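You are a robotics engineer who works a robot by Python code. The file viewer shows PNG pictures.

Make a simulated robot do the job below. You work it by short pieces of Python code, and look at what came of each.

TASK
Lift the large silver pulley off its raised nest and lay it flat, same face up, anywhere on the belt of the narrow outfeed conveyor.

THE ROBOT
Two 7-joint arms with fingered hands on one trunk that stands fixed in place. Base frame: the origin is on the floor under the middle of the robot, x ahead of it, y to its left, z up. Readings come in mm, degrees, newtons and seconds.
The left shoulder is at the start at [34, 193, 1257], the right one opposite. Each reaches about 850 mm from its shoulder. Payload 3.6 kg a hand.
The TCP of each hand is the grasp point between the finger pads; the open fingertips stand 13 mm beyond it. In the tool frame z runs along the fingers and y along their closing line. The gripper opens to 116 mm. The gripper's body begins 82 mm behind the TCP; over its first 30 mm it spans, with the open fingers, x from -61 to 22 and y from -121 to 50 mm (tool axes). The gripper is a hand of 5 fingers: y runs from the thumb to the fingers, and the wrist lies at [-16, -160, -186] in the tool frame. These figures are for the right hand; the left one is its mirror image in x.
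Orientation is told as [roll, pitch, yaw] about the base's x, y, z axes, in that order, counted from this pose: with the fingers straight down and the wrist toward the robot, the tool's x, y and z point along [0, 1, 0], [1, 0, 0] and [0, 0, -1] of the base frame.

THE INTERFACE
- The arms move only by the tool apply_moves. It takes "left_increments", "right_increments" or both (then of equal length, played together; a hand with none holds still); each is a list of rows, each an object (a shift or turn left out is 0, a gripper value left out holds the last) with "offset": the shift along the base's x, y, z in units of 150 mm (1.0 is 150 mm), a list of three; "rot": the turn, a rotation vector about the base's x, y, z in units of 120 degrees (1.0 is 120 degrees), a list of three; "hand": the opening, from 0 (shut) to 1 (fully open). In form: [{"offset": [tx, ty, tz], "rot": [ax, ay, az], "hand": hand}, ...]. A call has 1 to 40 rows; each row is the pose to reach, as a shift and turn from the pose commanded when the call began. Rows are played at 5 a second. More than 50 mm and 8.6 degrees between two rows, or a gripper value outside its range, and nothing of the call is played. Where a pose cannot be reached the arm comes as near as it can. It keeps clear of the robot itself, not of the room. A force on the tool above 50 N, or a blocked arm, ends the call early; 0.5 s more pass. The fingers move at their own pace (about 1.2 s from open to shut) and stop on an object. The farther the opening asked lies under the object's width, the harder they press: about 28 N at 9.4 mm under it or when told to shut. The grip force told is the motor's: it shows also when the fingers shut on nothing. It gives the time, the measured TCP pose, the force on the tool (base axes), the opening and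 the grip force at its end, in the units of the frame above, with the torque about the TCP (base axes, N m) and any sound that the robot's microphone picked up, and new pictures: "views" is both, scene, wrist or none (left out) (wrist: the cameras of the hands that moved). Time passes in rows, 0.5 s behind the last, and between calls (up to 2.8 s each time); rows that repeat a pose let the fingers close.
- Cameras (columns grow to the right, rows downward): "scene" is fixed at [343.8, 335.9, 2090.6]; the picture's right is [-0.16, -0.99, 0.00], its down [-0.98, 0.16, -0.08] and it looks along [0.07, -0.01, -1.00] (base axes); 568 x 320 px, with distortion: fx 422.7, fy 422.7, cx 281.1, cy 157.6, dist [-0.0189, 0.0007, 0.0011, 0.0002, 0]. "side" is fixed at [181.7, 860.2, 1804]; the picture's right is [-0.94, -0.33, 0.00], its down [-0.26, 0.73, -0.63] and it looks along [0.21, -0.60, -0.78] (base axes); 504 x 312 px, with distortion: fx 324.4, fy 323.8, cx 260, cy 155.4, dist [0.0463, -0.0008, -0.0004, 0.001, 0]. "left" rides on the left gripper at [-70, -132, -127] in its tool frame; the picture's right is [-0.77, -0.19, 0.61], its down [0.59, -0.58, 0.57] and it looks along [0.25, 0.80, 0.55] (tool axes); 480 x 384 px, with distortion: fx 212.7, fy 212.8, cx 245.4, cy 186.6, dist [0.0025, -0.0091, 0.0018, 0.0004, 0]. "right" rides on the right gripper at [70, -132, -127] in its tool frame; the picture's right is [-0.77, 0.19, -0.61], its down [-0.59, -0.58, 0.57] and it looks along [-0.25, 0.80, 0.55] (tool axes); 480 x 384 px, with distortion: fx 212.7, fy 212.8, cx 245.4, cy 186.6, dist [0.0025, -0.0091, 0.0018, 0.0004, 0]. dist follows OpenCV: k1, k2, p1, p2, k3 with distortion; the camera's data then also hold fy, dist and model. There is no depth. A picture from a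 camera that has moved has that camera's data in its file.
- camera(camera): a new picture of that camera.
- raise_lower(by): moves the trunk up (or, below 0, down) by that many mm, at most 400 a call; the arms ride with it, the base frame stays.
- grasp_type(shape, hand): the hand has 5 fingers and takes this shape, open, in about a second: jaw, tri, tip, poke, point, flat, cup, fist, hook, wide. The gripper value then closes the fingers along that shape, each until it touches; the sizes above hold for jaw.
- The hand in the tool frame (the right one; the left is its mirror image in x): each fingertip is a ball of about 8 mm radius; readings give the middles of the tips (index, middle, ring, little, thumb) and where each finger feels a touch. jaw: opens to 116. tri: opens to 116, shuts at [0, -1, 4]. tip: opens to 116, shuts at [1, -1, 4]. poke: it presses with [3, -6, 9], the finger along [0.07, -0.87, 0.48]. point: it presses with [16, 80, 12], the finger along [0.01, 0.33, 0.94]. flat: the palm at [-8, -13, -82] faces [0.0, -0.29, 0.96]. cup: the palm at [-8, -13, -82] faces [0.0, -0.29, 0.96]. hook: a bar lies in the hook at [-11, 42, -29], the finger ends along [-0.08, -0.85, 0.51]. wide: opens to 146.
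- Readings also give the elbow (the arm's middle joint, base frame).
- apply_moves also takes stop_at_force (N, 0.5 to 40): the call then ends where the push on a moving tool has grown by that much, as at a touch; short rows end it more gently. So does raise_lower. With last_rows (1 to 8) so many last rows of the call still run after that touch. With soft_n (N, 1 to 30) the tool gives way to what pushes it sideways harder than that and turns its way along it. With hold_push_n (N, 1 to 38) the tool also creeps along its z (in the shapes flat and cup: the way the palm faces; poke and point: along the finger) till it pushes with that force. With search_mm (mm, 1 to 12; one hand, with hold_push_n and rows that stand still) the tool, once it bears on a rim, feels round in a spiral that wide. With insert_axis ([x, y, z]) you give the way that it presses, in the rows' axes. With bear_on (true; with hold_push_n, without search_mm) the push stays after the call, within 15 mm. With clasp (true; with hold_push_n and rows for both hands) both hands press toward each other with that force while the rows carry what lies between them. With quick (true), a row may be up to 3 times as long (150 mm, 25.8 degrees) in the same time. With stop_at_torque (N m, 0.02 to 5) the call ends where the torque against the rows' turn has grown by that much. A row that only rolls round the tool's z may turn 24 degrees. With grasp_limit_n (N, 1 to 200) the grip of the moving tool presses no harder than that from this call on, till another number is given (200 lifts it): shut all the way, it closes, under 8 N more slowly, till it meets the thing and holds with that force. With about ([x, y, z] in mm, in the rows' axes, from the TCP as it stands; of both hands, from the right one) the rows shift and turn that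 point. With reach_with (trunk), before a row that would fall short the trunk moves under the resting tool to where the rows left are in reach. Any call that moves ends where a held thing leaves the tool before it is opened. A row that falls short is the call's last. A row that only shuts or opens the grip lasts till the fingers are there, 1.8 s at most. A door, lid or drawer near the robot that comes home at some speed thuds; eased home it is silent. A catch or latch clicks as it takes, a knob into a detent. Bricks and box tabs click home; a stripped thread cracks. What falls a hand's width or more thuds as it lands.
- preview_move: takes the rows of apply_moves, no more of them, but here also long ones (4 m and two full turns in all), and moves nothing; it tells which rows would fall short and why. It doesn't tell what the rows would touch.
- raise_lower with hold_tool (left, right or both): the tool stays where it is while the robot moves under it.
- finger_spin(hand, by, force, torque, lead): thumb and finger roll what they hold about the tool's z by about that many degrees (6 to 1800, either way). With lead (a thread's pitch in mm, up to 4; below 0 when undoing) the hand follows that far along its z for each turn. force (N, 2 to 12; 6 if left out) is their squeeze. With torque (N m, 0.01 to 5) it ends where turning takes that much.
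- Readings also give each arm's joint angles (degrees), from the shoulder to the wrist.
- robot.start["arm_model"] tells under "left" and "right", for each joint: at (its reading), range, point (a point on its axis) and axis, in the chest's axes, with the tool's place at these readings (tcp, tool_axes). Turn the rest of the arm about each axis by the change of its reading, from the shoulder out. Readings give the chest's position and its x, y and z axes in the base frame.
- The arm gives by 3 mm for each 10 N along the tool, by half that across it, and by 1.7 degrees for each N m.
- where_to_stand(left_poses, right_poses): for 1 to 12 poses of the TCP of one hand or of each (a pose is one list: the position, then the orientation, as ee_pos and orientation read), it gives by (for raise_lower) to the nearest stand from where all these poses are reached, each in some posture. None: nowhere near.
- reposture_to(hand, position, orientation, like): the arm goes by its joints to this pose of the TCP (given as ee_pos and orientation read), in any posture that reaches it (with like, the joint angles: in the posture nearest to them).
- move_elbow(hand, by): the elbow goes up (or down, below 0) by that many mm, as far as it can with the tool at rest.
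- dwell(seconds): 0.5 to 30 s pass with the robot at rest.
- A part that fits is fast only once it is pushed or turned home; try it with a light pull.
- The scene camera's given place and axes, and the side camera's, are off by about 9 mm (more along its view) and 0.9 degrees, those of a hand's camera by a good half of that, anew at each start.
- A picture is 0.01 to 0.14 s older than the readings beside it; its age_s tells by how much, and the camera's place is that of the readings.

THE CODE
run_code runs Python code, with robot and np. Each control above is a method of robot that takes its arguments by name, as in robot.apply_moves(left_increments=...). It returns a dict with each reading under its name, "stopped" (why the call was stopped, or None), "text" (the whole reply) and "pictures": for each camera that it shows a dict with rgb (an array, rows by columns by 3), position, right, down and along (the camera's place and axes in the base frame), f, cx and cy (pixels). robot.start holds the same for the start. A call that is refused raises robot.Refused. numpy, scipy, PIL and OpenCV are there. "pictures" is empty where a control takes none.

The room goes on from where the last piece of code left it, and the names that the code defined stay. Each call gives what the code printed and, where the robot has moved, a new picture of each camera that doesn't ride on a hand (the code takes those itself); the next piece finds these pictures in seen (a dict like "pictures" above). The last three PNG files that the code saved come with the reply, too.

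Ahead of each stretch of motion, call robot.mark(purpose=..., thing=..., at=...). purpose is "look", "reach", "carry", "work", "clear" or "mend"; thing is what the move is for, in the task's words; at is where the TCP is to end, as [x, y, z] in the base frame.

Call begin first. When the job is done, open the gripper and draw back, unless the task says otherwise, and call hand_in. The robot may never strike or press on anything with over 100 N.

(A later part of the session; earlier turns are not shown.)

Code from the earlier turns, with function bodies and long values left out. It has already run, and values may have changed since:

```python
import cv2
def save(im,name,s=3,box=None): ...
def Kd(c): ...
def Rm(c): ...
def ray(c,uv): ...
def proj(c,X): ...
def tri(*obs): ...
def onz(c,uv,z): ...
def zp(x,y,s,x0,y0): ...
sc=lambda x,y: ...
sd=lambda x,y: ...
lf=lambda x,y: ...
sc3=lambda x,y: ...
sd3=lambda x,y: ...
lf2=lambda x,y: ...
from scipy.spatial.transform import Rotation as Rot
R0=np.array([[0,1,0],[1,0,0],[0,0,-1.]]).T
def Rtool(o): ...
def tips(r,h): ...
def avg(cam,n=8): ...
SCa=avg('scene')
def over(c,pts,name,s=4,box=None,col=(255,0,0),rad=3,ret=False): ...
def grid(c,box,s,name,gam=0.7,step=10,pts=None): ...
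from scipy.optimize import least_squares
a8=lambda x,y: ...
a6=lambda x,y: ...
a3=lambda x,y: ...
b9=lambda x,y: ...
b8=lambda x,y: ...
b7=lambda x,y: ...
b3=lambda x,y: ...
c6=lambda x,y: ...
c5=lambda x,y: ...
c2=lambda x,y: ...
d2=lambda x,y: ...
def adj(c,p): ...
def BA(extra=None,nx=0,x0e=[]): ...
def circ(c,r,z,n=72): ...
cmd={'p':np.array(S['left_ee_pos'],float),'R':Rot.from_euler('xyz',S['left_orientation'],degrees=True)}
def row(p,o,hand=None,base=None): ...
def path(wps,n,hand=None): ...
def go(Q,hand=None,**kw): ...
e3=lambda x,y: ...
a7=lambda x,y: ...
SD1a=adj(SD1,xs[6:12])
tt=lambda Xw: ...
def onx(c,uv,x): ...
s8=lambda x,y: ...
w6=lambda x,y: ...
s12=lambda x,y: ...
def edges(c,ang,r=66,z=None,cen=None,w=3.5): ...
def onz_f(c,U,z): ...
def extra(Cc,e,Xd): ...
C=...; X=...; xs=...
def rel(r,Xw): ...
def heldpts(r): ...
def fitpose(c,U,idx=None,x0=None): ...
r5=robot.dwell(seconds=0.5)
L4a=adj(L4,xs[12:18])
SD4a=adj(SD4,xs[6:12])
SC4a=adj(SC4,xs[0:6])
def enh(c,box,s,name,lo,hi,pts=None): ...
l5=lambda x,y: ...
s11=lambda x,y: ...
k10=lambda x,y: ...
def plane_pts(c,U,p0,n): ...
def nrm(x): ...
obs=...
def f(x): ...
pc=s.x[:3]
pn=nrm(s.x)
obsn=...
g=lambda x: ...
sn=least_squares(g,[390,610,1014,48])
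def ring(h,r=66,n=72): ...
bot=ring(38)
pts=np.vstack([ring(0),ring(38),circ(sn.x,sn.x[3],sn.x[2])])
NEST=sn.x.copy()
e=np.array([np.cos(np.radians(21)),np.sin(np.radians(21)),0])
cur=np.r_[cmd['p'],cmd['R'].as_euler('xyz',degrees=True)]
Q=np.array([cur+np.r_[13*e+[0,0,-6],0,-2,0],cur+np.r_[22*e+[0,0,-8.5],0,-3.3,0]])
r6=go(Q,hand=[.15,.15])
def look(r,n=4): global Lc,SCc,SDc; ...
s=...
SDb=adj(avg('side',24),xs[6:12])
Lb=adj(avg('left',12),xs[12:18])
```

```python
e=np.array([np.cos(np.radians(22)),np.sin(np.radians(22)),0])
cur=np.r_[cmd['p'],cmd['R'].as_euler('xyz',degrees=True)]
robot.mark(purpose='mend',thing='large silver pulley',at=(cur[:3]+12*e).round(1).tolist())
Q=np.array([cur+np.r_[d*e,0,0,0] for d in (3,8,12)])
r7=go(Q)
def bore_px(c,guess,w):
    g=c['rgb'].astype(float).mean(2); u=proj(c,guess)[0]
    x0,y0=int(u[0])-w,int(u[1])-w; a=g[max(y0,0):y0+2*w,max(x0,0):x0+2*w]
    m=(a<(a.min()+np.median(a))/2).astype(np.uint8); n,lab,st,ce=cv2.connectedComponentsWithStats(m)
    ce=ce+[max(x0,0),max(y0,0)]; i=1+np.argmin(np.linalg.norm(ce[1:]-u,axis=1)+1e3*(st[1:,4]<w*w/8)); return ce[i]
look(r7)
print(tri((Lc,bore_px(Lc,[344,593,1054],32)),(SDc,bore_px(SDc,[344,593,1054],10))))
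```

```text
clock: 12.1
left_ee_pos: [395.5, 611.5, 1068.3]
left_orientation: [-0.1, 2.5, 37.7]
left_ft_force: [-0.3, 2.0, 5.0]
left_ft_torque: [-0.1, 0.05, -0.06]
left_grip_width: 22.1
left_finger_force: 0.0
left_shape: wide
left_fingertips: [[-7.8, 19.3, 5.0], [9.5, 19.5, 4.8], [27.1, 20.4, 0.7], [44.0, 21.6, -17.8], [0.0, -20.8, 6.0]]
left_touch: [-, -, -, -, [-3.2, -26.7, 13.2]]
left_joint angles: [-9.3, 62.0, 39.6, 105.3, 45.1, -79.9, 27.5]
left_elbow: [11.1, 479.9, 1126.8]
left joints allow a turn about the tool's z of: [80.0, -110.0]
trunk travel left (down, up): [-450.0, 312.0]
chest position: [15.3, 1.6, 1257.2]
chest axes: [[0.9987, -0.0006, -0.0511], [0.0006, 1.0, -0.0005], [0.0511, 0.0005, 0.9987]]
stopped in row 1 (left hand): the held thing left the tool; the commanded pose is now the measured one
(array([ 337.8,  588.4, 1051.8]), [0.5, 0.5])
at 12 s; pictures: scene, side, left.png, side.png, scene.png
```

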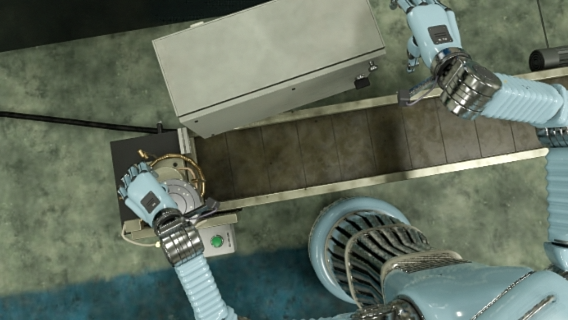

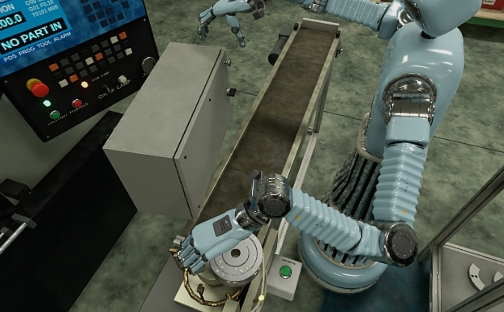

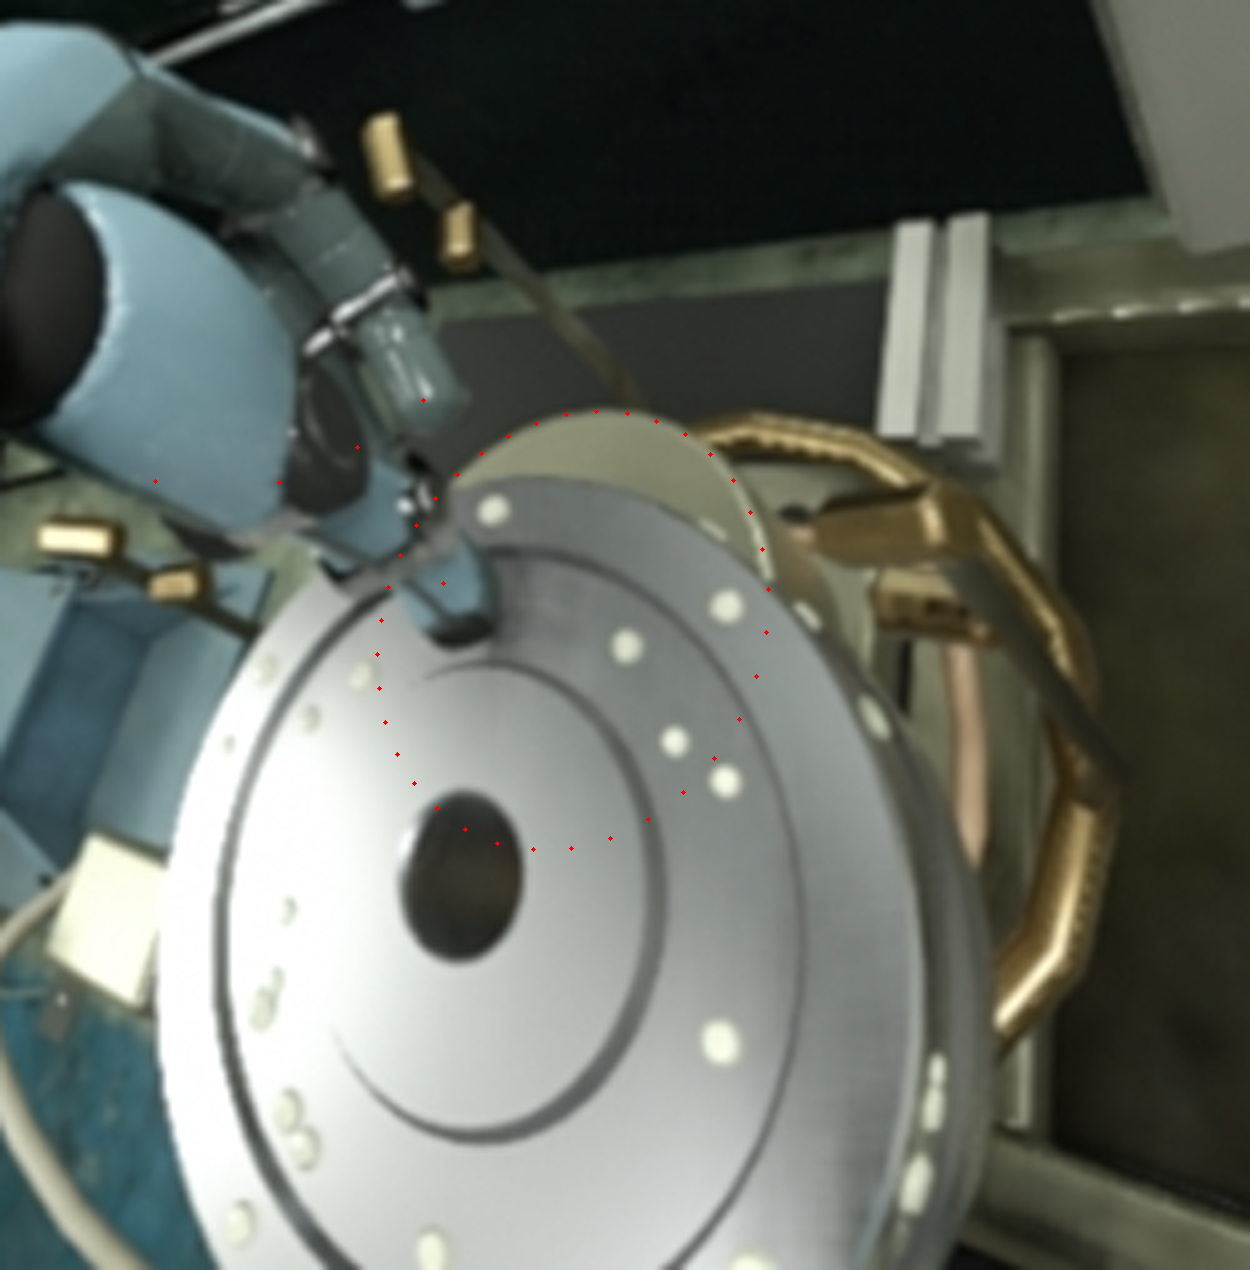

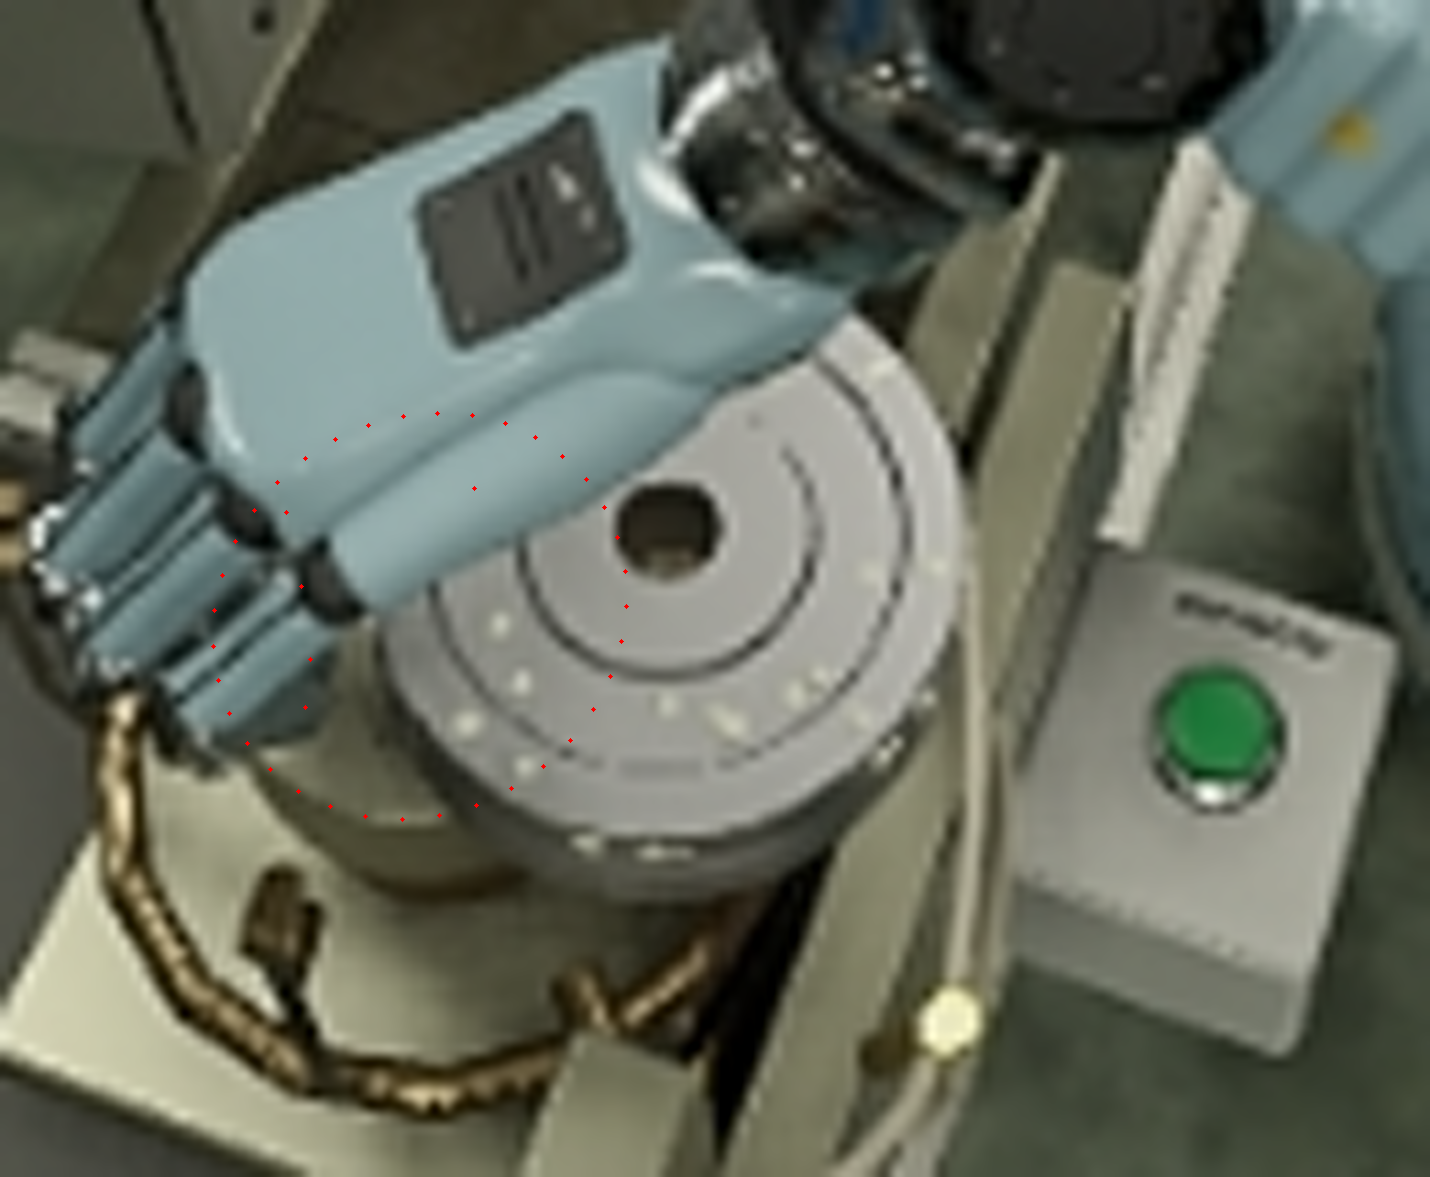

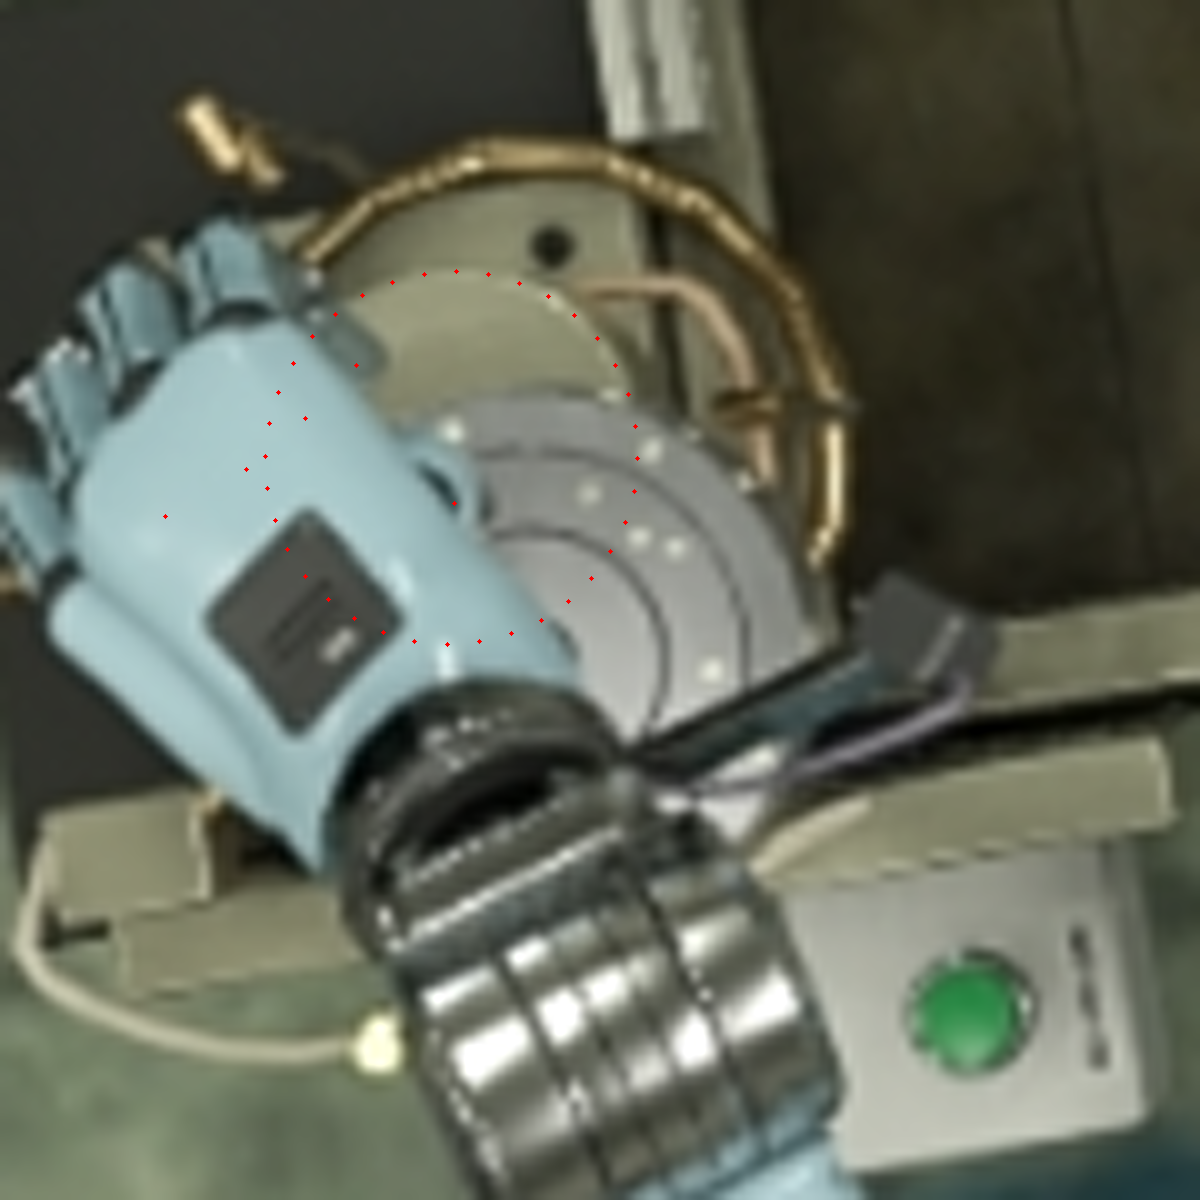

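```python
pv=robot.preview_move(left_increments=[{'offset':[0,0,0]}]); print(pv['text']); print({k:v for k,v in pv.items() if k not in('text','pictures')})
print(tips(r7,'left').round(1))
```

```text
every row is in reach
left fingertips at the last pose, as now bent (base frame): [[415.0, 616.0, 1059.0], [404.0, 631.0, 1059.0], [394.0, 645.0, 1064.0], [386.0, 660.0, 1080.0], [376.0, 597.0, 1059.0]]
{'stopped': None, 'every row is in reach': '', 'left fingertips at the last pose, as now bent (base frame)': [[415.0, 616.0, 1059.0], [404.0, 631.0, 1059.0], [394.0, 645.0, 1064.0], [386.0, 660.0, 1080.0], [376.0, 597.0, 1059.0]]}
[[ 415.4  617.  1062.5]
 [ 404.9  630.8 1062.6]
 [ 395.   645.4 1066.7]
 [ 386.3  660.  1085.1]
 [ 378.9  598.6 1063.2]]
at 12 s; pictures: scene, side
```

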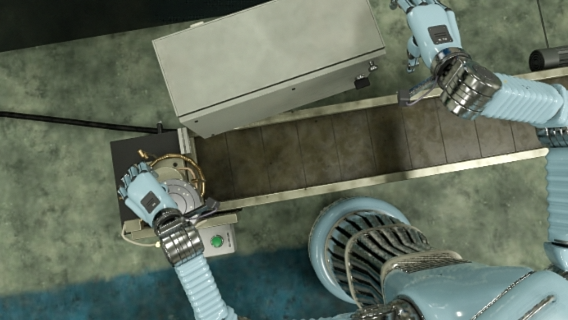

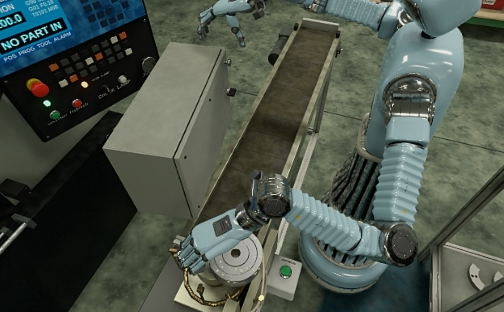

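```python
cmd['p']=np.array([394.3,610.5,1064.7]); cmd['R']=Rot.from_euler('xyz',[-0.1,2.3,37.7],degrees=True)
def about(ptool,dp,o,base=None):
    base=base or cmd
    Pw=base['p']+base['R'].as_matrix()@R0@ptool
    return np.r_[Pw+dp-Rtool(o)@ptool,o]
th=np.array([0,-20.8,6.]); e=np.array([np.cos(np.radians(26)),np.sin(np.radians(26)),0]); dn=np.array([0,0,-1.])
Q=np.array([about(th,z*dn+d*e,[-.1,p,37.7]) for z,d,p in [(7,0,5),(11,1,9),(11,3,12),(11,7,12),(11,11,12)]])
robot.mark(purpose='mend',thing='large silver pulley',at=Q[-1,:3].round(1).tolist())
r8=go(Q)
look(r8)
def touchw(r):
    return [None if t is None or isinstance(t,str) or len(t)<3 else (np.array(r['left_ee_pos'])+Rtool(r['left_orientation'])@t).round(1) for t in r.get('left_touch',[])]
print(tri((Lc,bore_px(Lc,[342,591,1054],32)),(SDc,bore_px(SDc,[342,591,1054],10))))
print(r8.get('left_touch'))
```

```text
clock: 13.8
left_ee_pos: [403.9, 614.5, 1061.0]
left_orientation: [-0.1, 12.4, 37.6]
left_ft_force: [-2.9, -1.5, 15.7]
left_ft_torque: [-0.25, 0.38, -0.04]
left_grip_width: 22.5
left_finger_force: 0.0
left_shape: wide
left_fingertips: [[-7.8, 19.3, 5.0], [9.5, 19.5, 4.8], [27.1, 20.4, 0.7], [44.0, 21.6, -17.8], [1.5, -27.0, 5.7]]
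left_touch: [-, -, -, -, [1.5, -26.0, 11.3]]
left_joint angles: [-1.4, 68.2, 32.6, 93.6, 51.5, -85.3, 24.8]
left_elbow: [52.2, 487.0, 1154.1]
left joints allow a turn about the tool's z of: [60.0, -100.0]
trunk travel left (down, up): [-450.0, 312.0]
chest position: [15.6, -1.7, 1257.0]
chest axes: [[0.9988, 0.0006, -0.0499], [-0.0005, 1.0, 0.0011], [0.0499, -0.0011, 0.9988]]
(array([ 339.8,  589.9, 1051.8]), [0.1, 0.1])
[None, None, None, None, [1.5, -26.0, 11.3]]
at 14 s; pictures: scene, side, left.png, side.png, scene.png
```

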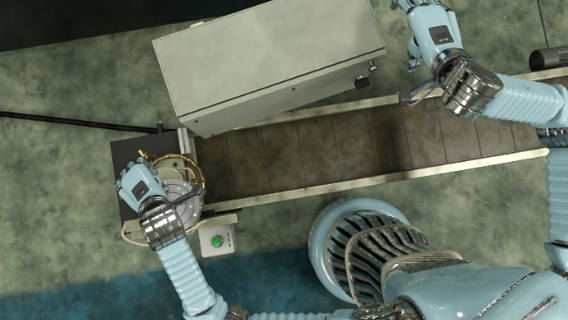

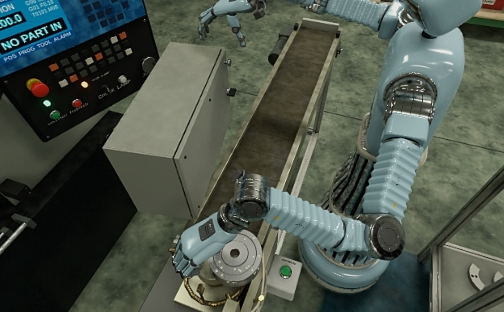

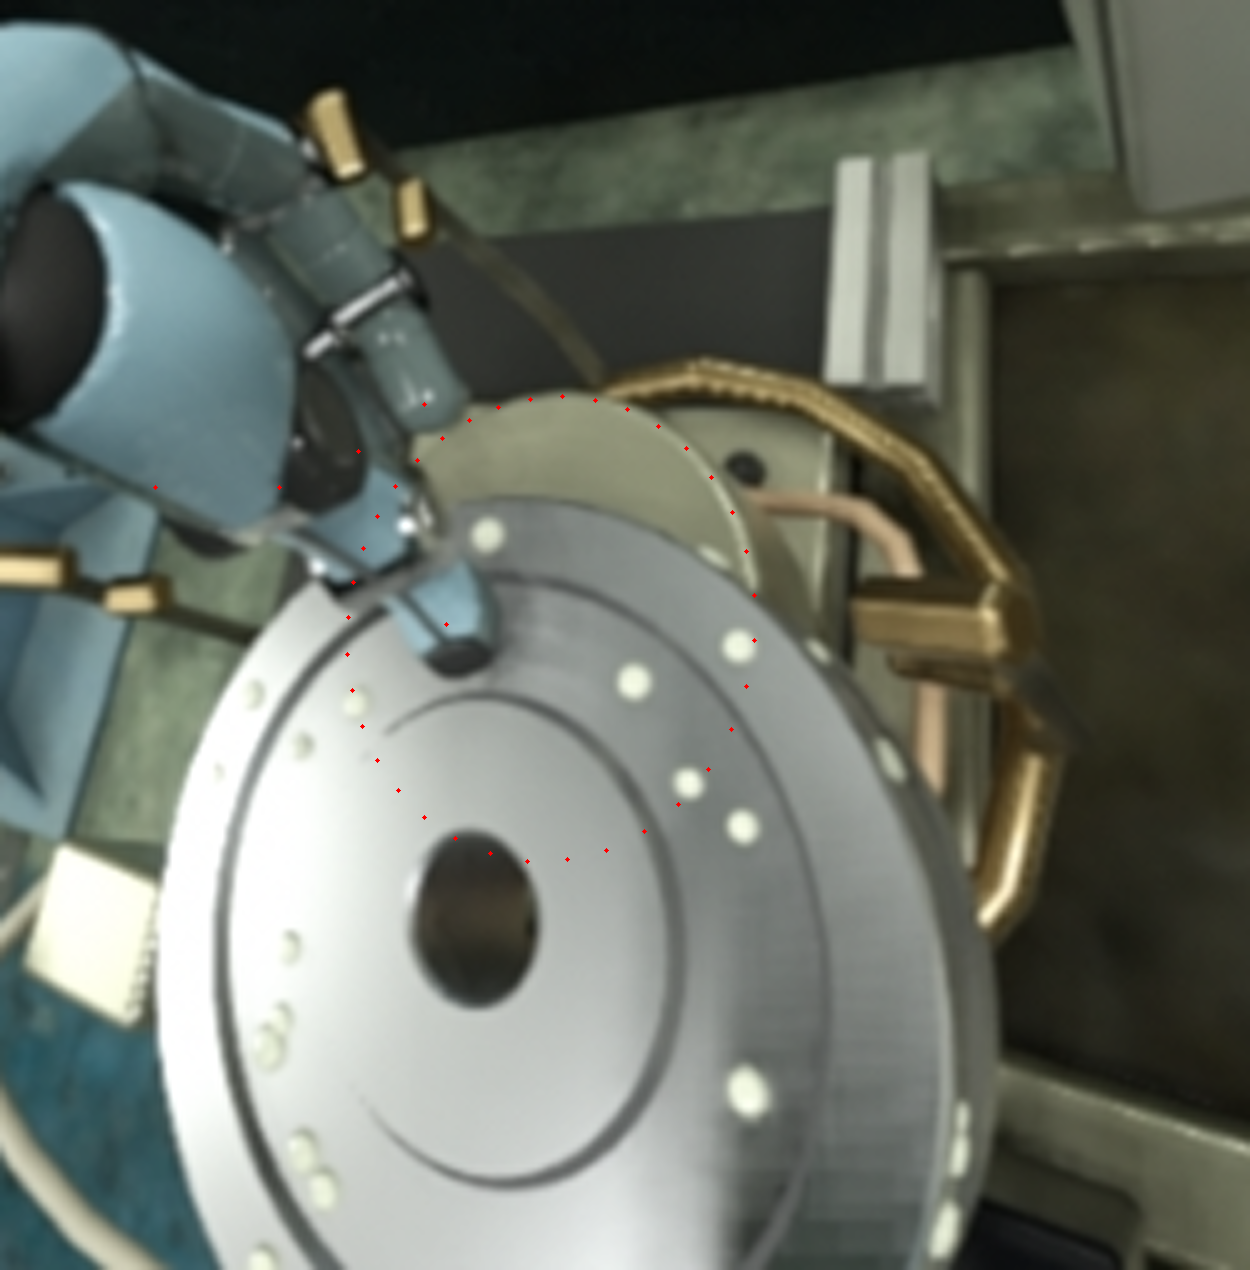

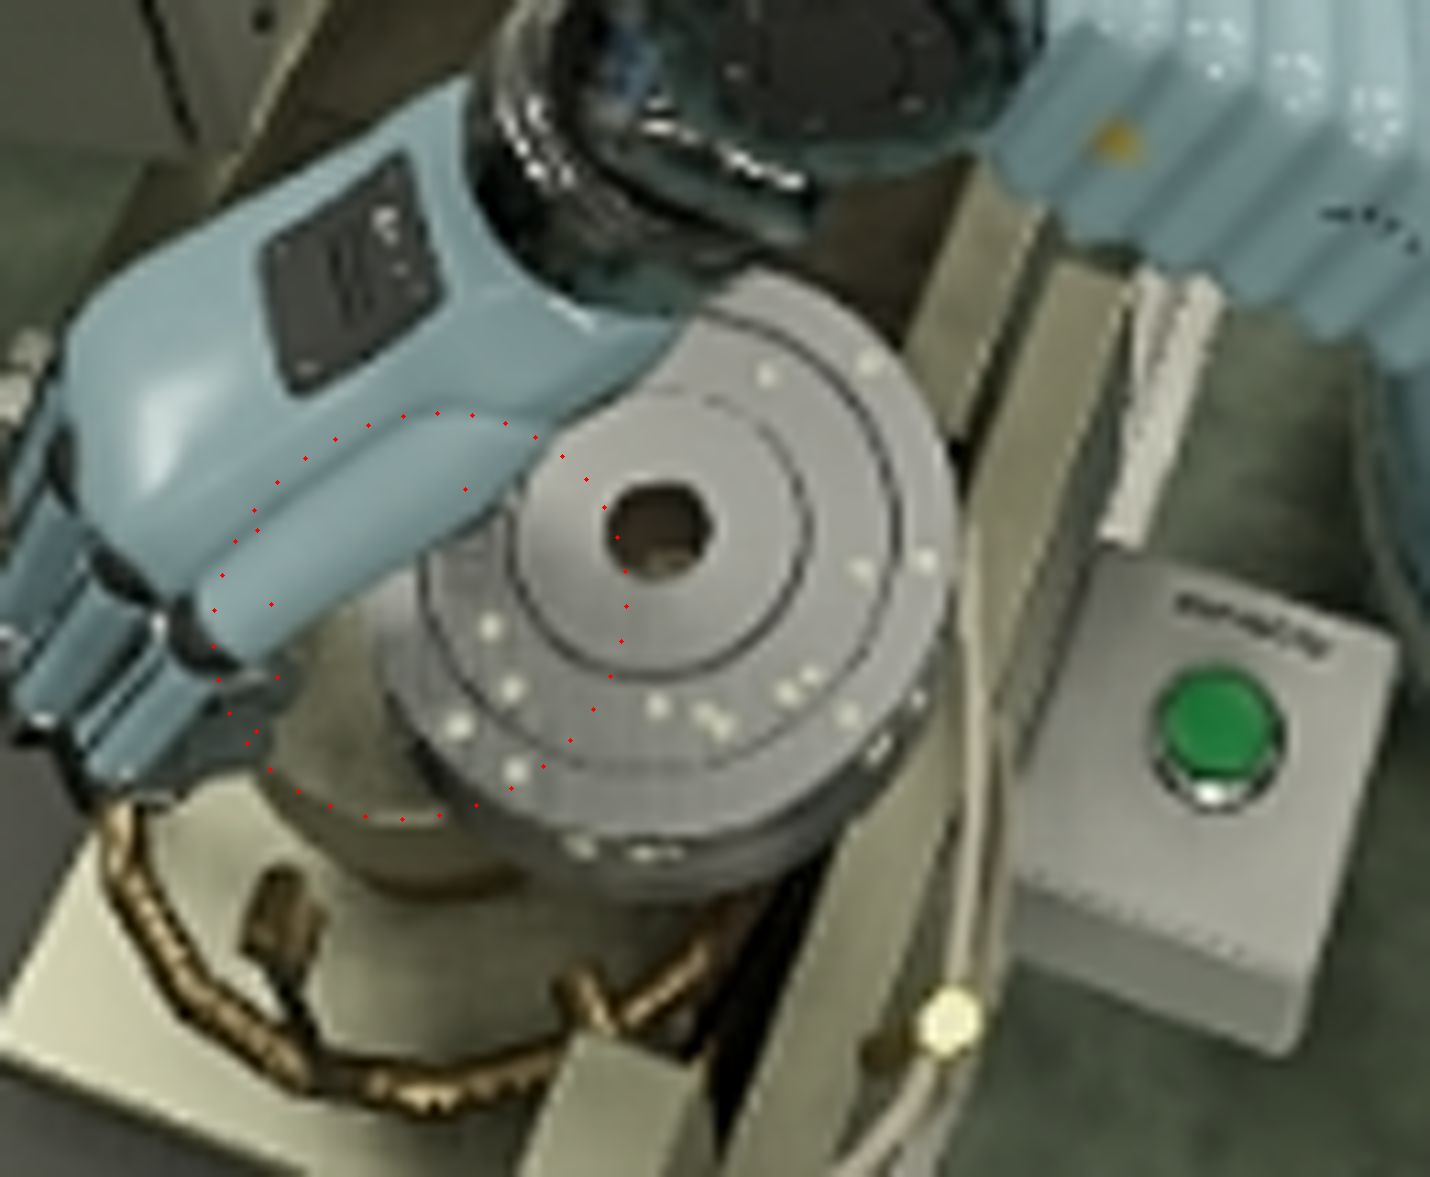

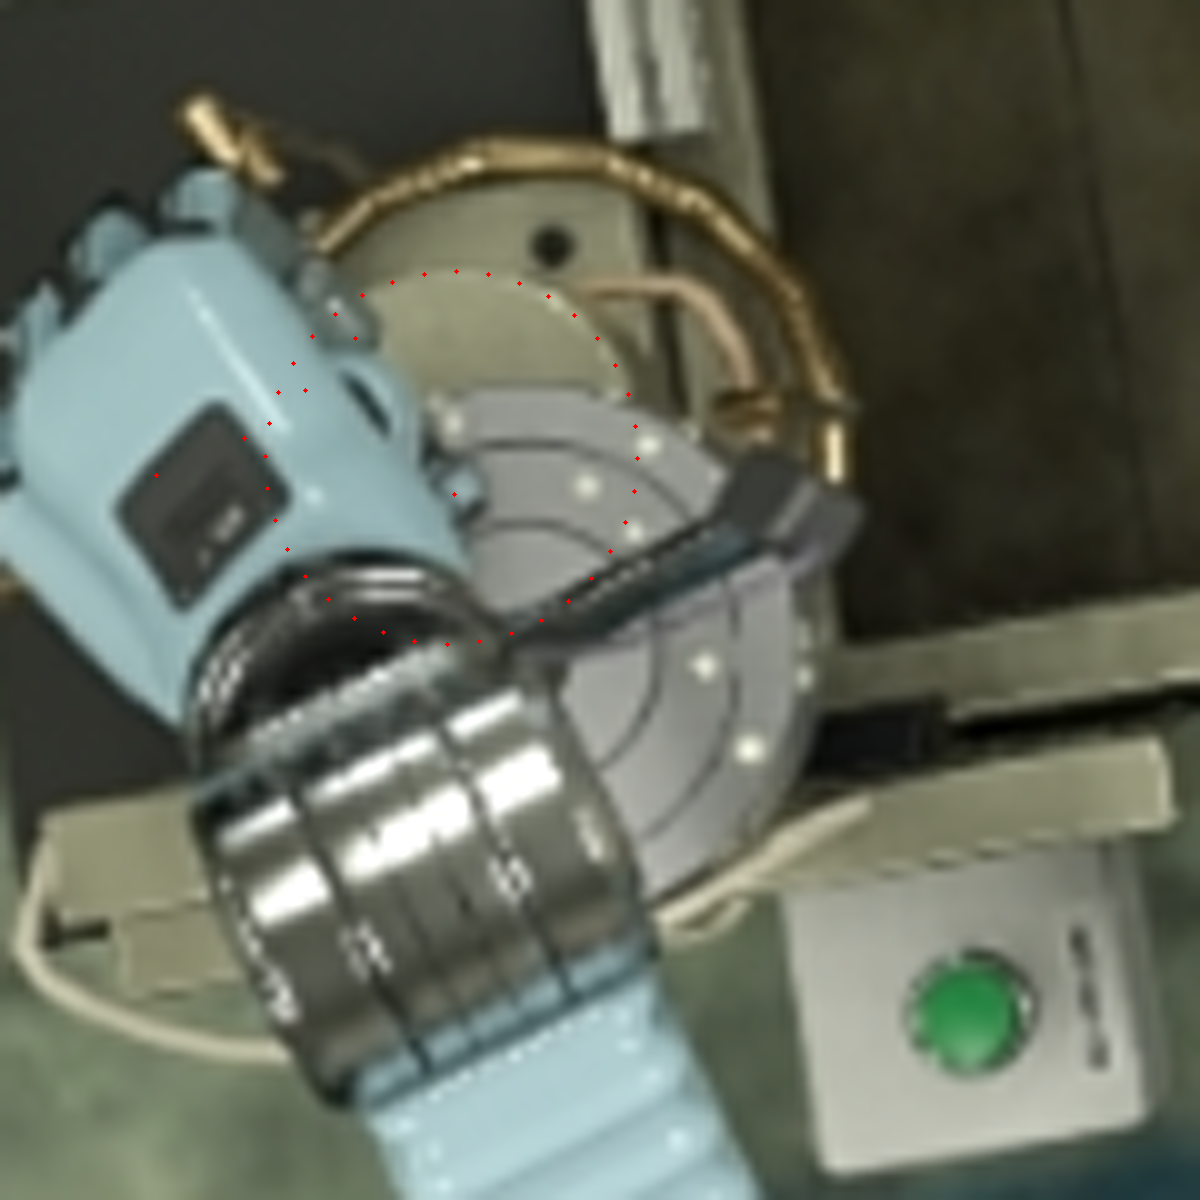

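```python
def onxt(c,r,uv,x):
    Rr=Rtool(r['left_orientation']);o,v=ray(c,uv); o=Rr.T@(o-np.array(r['left_ee_pos'])); v=Rr.T@v; return (o+v*(x-o[0])/v[0]).round(1)
for n,u in [('tip',(424,404)),('DIP',(362,312)),('PIP',(285,190))]: print(n,[onxt(Lc,r8,l5(*u),x) for x in (-8,-10,-12)])
for n,u,v in [('idx PIP',(255,150),(215,195)),('idx DIP',(415,285),(325,275))]:
    Xw,er=tri((Lc,l5(*u)),(SCc,k10(*v))); print(n,rel(r8,Xw),er)
A1=[tri((Lc,l5(*u)),(SCa_:=C['sc'],a8(*v)[1]),(C['sd'],b9(*w)[1]))[0] for u,v,w in [((326,95),(312,322),(175,450)),((348,176),(345,372),(243,456))]]
print('A1 ends',A1,[rel(r8,a) for a in A1])
print([ (n,rel(r8,X[n])) for n in ['nzA2','nzB1','nzC1']])
```

```text
tip [array([-8. , 18.8,  4.4]), array([-10. ,  13.7,  -0.1]), array([-12. ,   8.6,  -4.6])]
DIP [array([ -8. ,  35.8, -10.3]), array([-10. ,  30.1, -14.4]), array([-12. ,  24.5, -18.4])]
PIP [array([ -8. ,  62.2, -29. ]), array([-10. ,  55.7, -32.5]), array([-12. ,  49.2, -35.9])]
idx PIP [-16.7  43.8 -49.3] [1.1, 1.1]
idx DIP [-19.1  28.4 -12.7] [2.7, 2.7]
A1 ends [array([ 482.5,  642.6, 1077.9]), array([ 466.7,  636.8, 1071.3])] [array([-25.8,  73.9, -33.5]), array([-20.7,  59.7, -23.6])]
[('nzA2', array([-22.9,  69.7,  -0.5])), ('nzB1', array([ 81.4,  25.1, -19.6])), ('nzC1', array([-63. , -69.9,   0.1]))]
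at 14 s; pictures: none, as the robot has not moved
```

```python
th=np.array([1.5,-27,5.7]); e=np.array([np.cos(np.radians(38)),np.sin(np.radians(38)),0])
Q=np.array([about(th,z*dn+d*e,[-.1,12,y]) for z,d,y in [(1,1,41),(2,4,45.5),(2.5,9,48.5),(2.5,14,49),(2.5,18,49)]])
robot.mark(purpose='mend',thing='large silver pulley',at=Q[-1,:3].round(1).tolist())
r9=go(Q)
look(r9)
print(touchw(r9))
print(tri((Lc,bore_px(Lc,[348,596,1054],34)),(SDc,bore_px(SDc,[348,596,1054],11))))
```

```text
clock: 15.1
left_ee_pos: [413.1, 628.0, 1059.3]
left_orientation: [-0.1, 12.9, 48.8]
left_ft_force: [-7.6, -6.1, 19.9]
left_ft_torque: [-0.56, 0.5, -0.06]
left_grip_width: 22.5
left_finger_force: 0.1
left_shape: wide
left_fingertips: [[-7.8, 19.3, 5.0], [9.5, 19.5, 4.8], [27.1, 20.4, 0.7], [44.0, 21.6, -17.8], [2.6, -33.7, 6.2]]
left_touch: [-, -, -, -, [2.4, -32.8, 11.9]]
left_joint angles: [4.3, 69.1, 26.8, 90.1, 45.1, -88.1, 35.2]
left_elbow: [72.1, 488.1, 1157.1]
left joints allow a turn about the tool's z of: [70.0, -80.0]
trunk travel left (down, up): [-450.0, 312.0]
chest position: [13.7, -2.9, 1257.3]
chest axes: [[0.9988, 0.0007, -0.049], [-0.0006, 1.0, 0.0021], [0.049, -0.0021, 0.9988]]
[None, None, None, None, array([ 388.5,  603.5, 1055. ])]
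(array([ 340.1,  589.7, 1051.9]), [0.2, 0.2])
at 15 s; pictures: scene, side, left.png, side.png, scene.png
```

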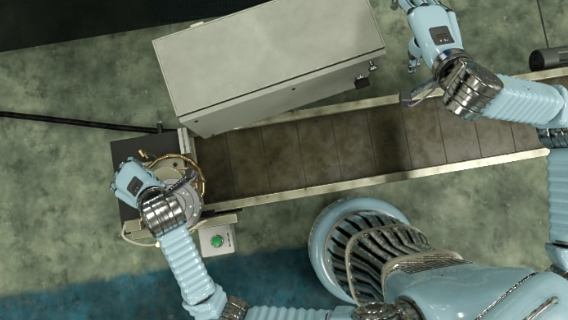

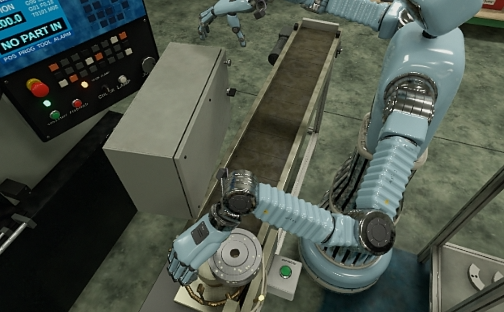

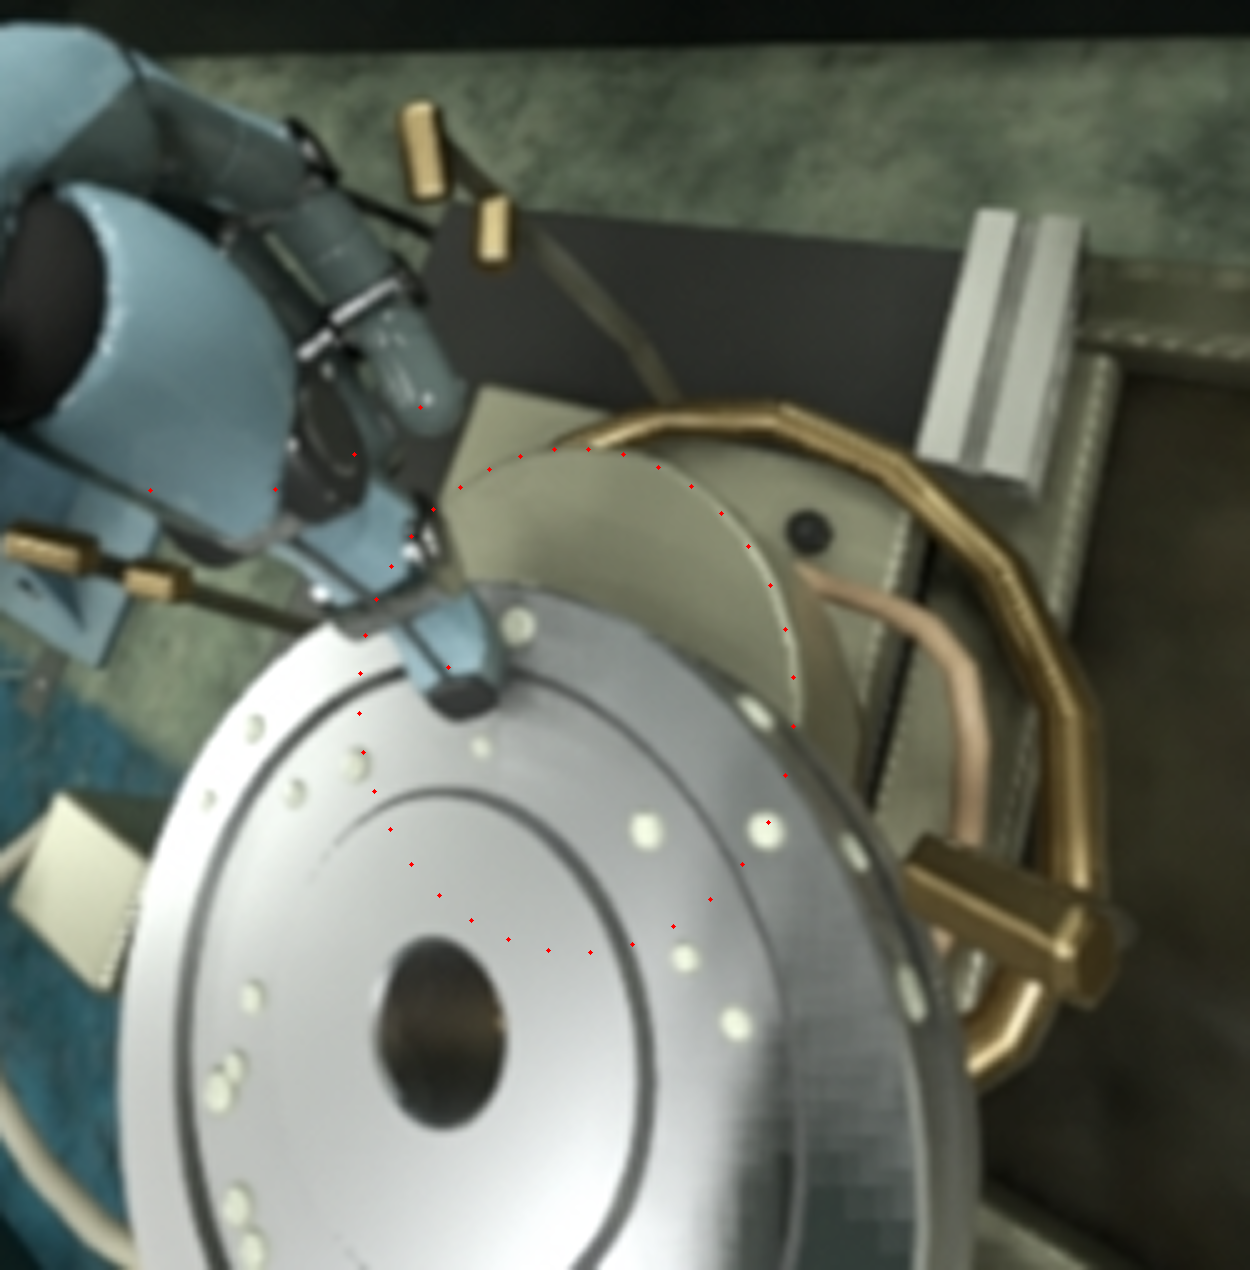

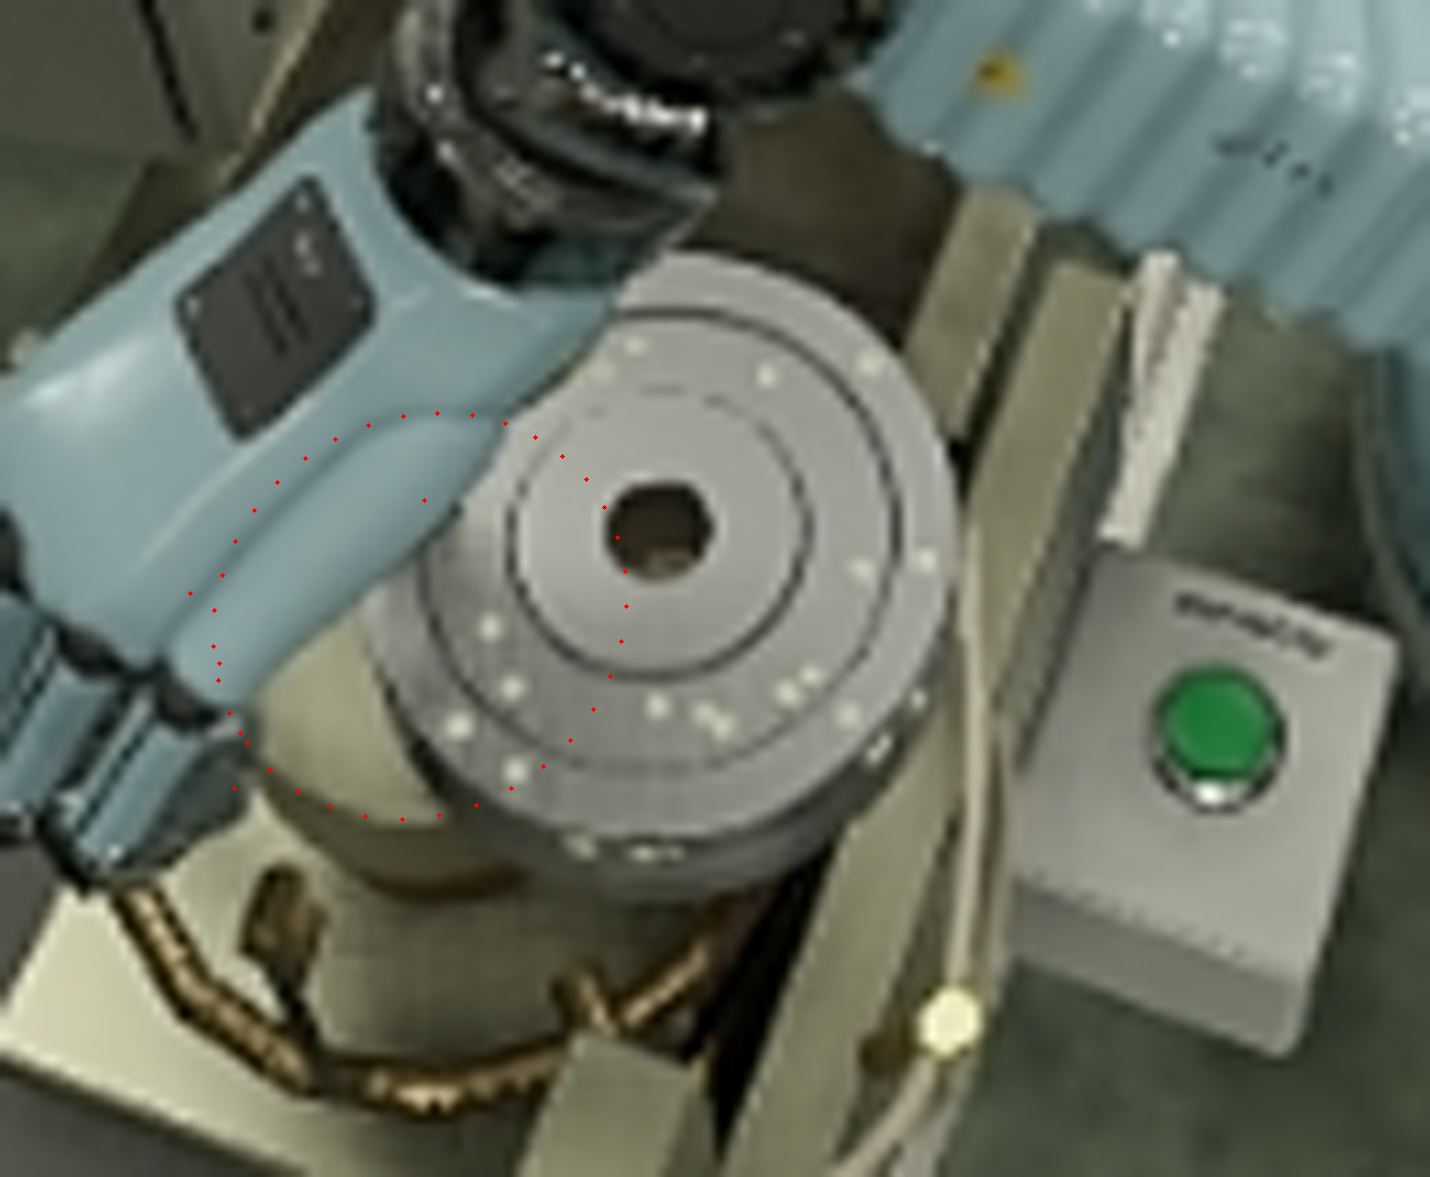

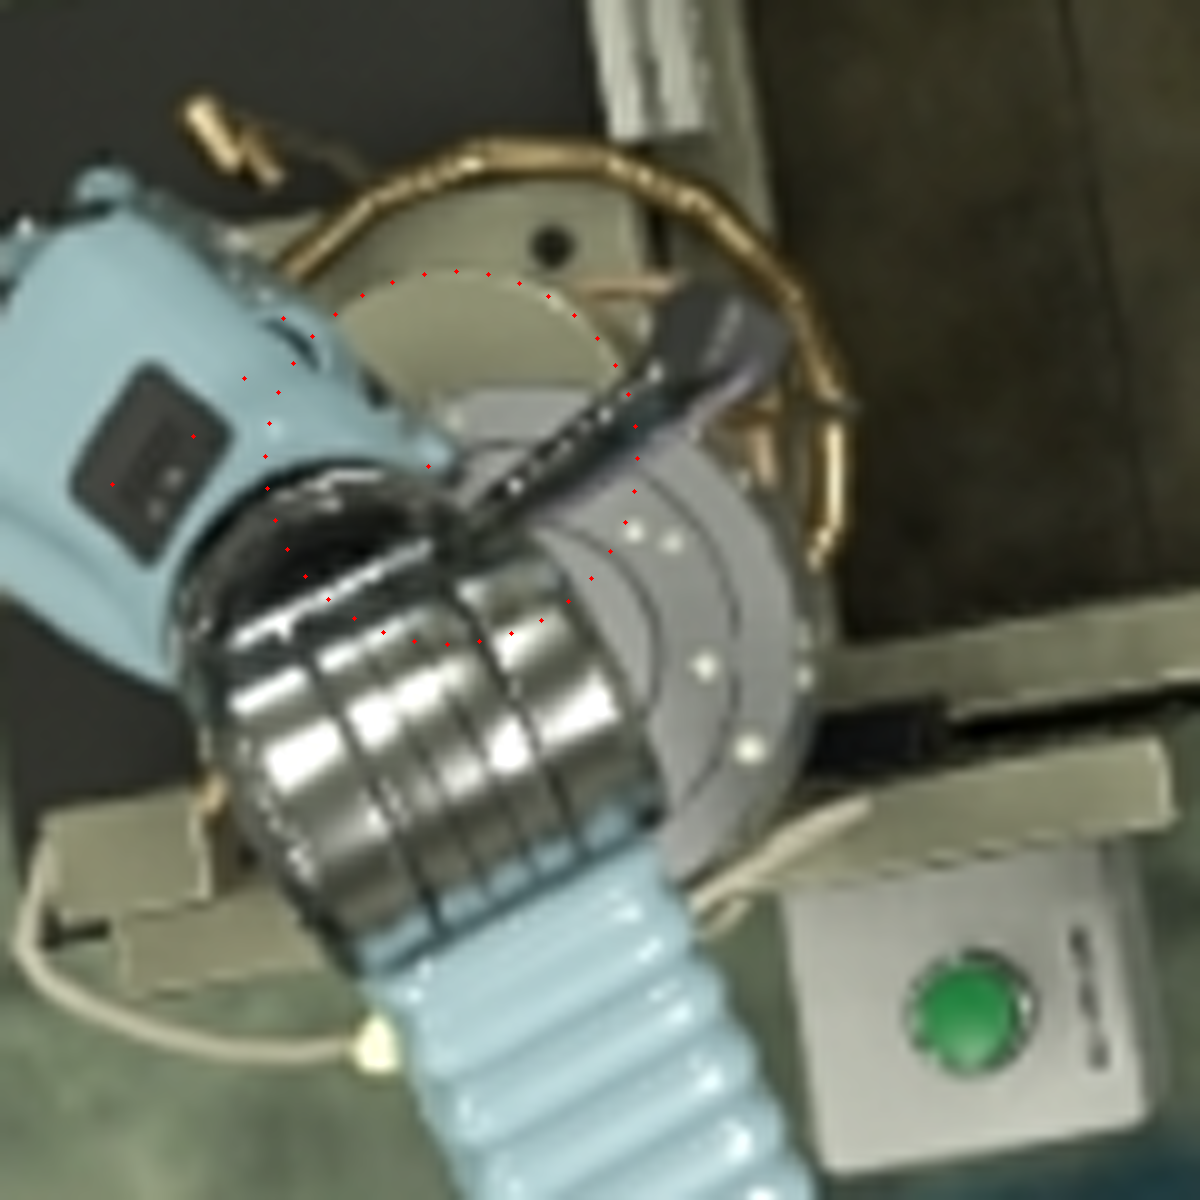

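```python
baseR={'p':np.array(r9['right_ee_pos'],float),'R':Rot.from_euler('xyz',r9['right_orientation'],degrees=True)}
for o in ([0,-15,65],[0,-30,65],[0,-30,45],[0,0,60]):
    for p in ([293,543,1035],[312,562,1035]):
        rows=[row([400,250,1100],[0,-10,50],base=baseR),row(p,o,base=baseR)]
        try: t=robot.preview_move(right_increments=rows)['text']
        except Exception as ex: t=str(ex)
        print(o,p,t.split('\n')[0][:420], '|', t.split('\n')[1][:300] if 'fingertips' not in t.split('\n')[1] else '')
# thumb and bore sizes
def w_at(c,u1,u2,Xw):
    o,v1=ray(c,u1);_,v2=ray(c,u2); d=np.linalg.norm(Xw-o); return d*np.arccos(v1@v2)
T9=tips(r9,'left')
print('thumb w',w_at(Lc,l5(405,665),l5(497,640),T9[4]),'index w',w_at(Lc,l5(385,415),l5(462,378),T9[0]))
W=onz_f(Lc,np.array([l5(*p) for p in [(435,936),(445,1131),(376,1030),(507,1035)]]),1053); print(W.round(1),np.linalg.norm(W[0]-W[1]),np.linalg.norm(W[2]-W[3]))
```

```text
[0, -15, 65] [293, 543, 1035] right hand would fall short: row 2 (row 2: the arm would meet the robot's body; short by 75.0 mm and 3.0 degrees; no clear posture reaches the last pose from here; with reach_with the robot looks for a place from which the rows are in reach) | 
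[0, -15, 65] [312, 562, 1035] right hand would fall short: row 2 (row 2: the arm would meet the robot's body; short by 90.0 mm and 4.0 degrees; no clear posture reaches the last pose from here; with reach_with the robot looks for a place from which the rows are in reach) | 
[0, -30, 65] [293, 543, 1035] right hand would fall short: row 2 (row 2: the arm would meet the robot's body; short by 57.0 mm and 5.0 degrees; no clear posture reaches the last pose from here; with reach_with the robot looks for a place from which the rows are in reach) | 
[0, -30, 65] [312, 562, 1035] right hand would fall short: row 2 (row 2: the arm would meet the robot's body; short by 71.0 mm and 6.0 degrees; no clear posture reaches the last pose from here; with reach_with the robot looks for a place from which the rows are in reach) | 
[0, -30, 45] [293, 543, 1035] right hand would fall short: row 2 (row 2: the arm would meet the robot's body; short by 104.0 mm and 7.0 degrees; no clear posture reaches the last pose from here; with reach_with the robot looks for a place from which the rows are in reach) | 
[0, -30, 45] [312, 562, 1035] right hand would fall short: row 2 (row 2: the arm would meet the robot's body; short by 117.0 mm and 7.0 degrees; no clear posture reaches the last pose from here; with reach_with the robot looks for a place from which the rows are in reach) | 
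[0, 0, 60] [293, 543, 1035] right hand would fall short: row 2 (row 2: the arm would meet the robot's body; short by 103.0 mm and 5.0 degrees; no clear posture reaches the last pose from here; with reach_with the robot looks for a place from which the rows are in reach) | 
[0, 0, 60] [312, 562, 1035] right hand would fall short: row 2 (row 2: the arm would meet the robot's body; short by 118.0 mm and 5.0 degrees; no clear posture reaches the last pose from here; with reach_with the robot looks for a place from which the rows are in reach) | 
thumb w 15.495844176088912 index w 16.969642810154525
[[ 351.3  595.1 1053. ]
 [ 330.4  584.  1053. ]
 [ 335.4  599.5 1053. ]
 [ 345.6  579.5 1053. ]] 23.683177108518198 22.545523208196865
at 15 s; pictures: scene, side
```

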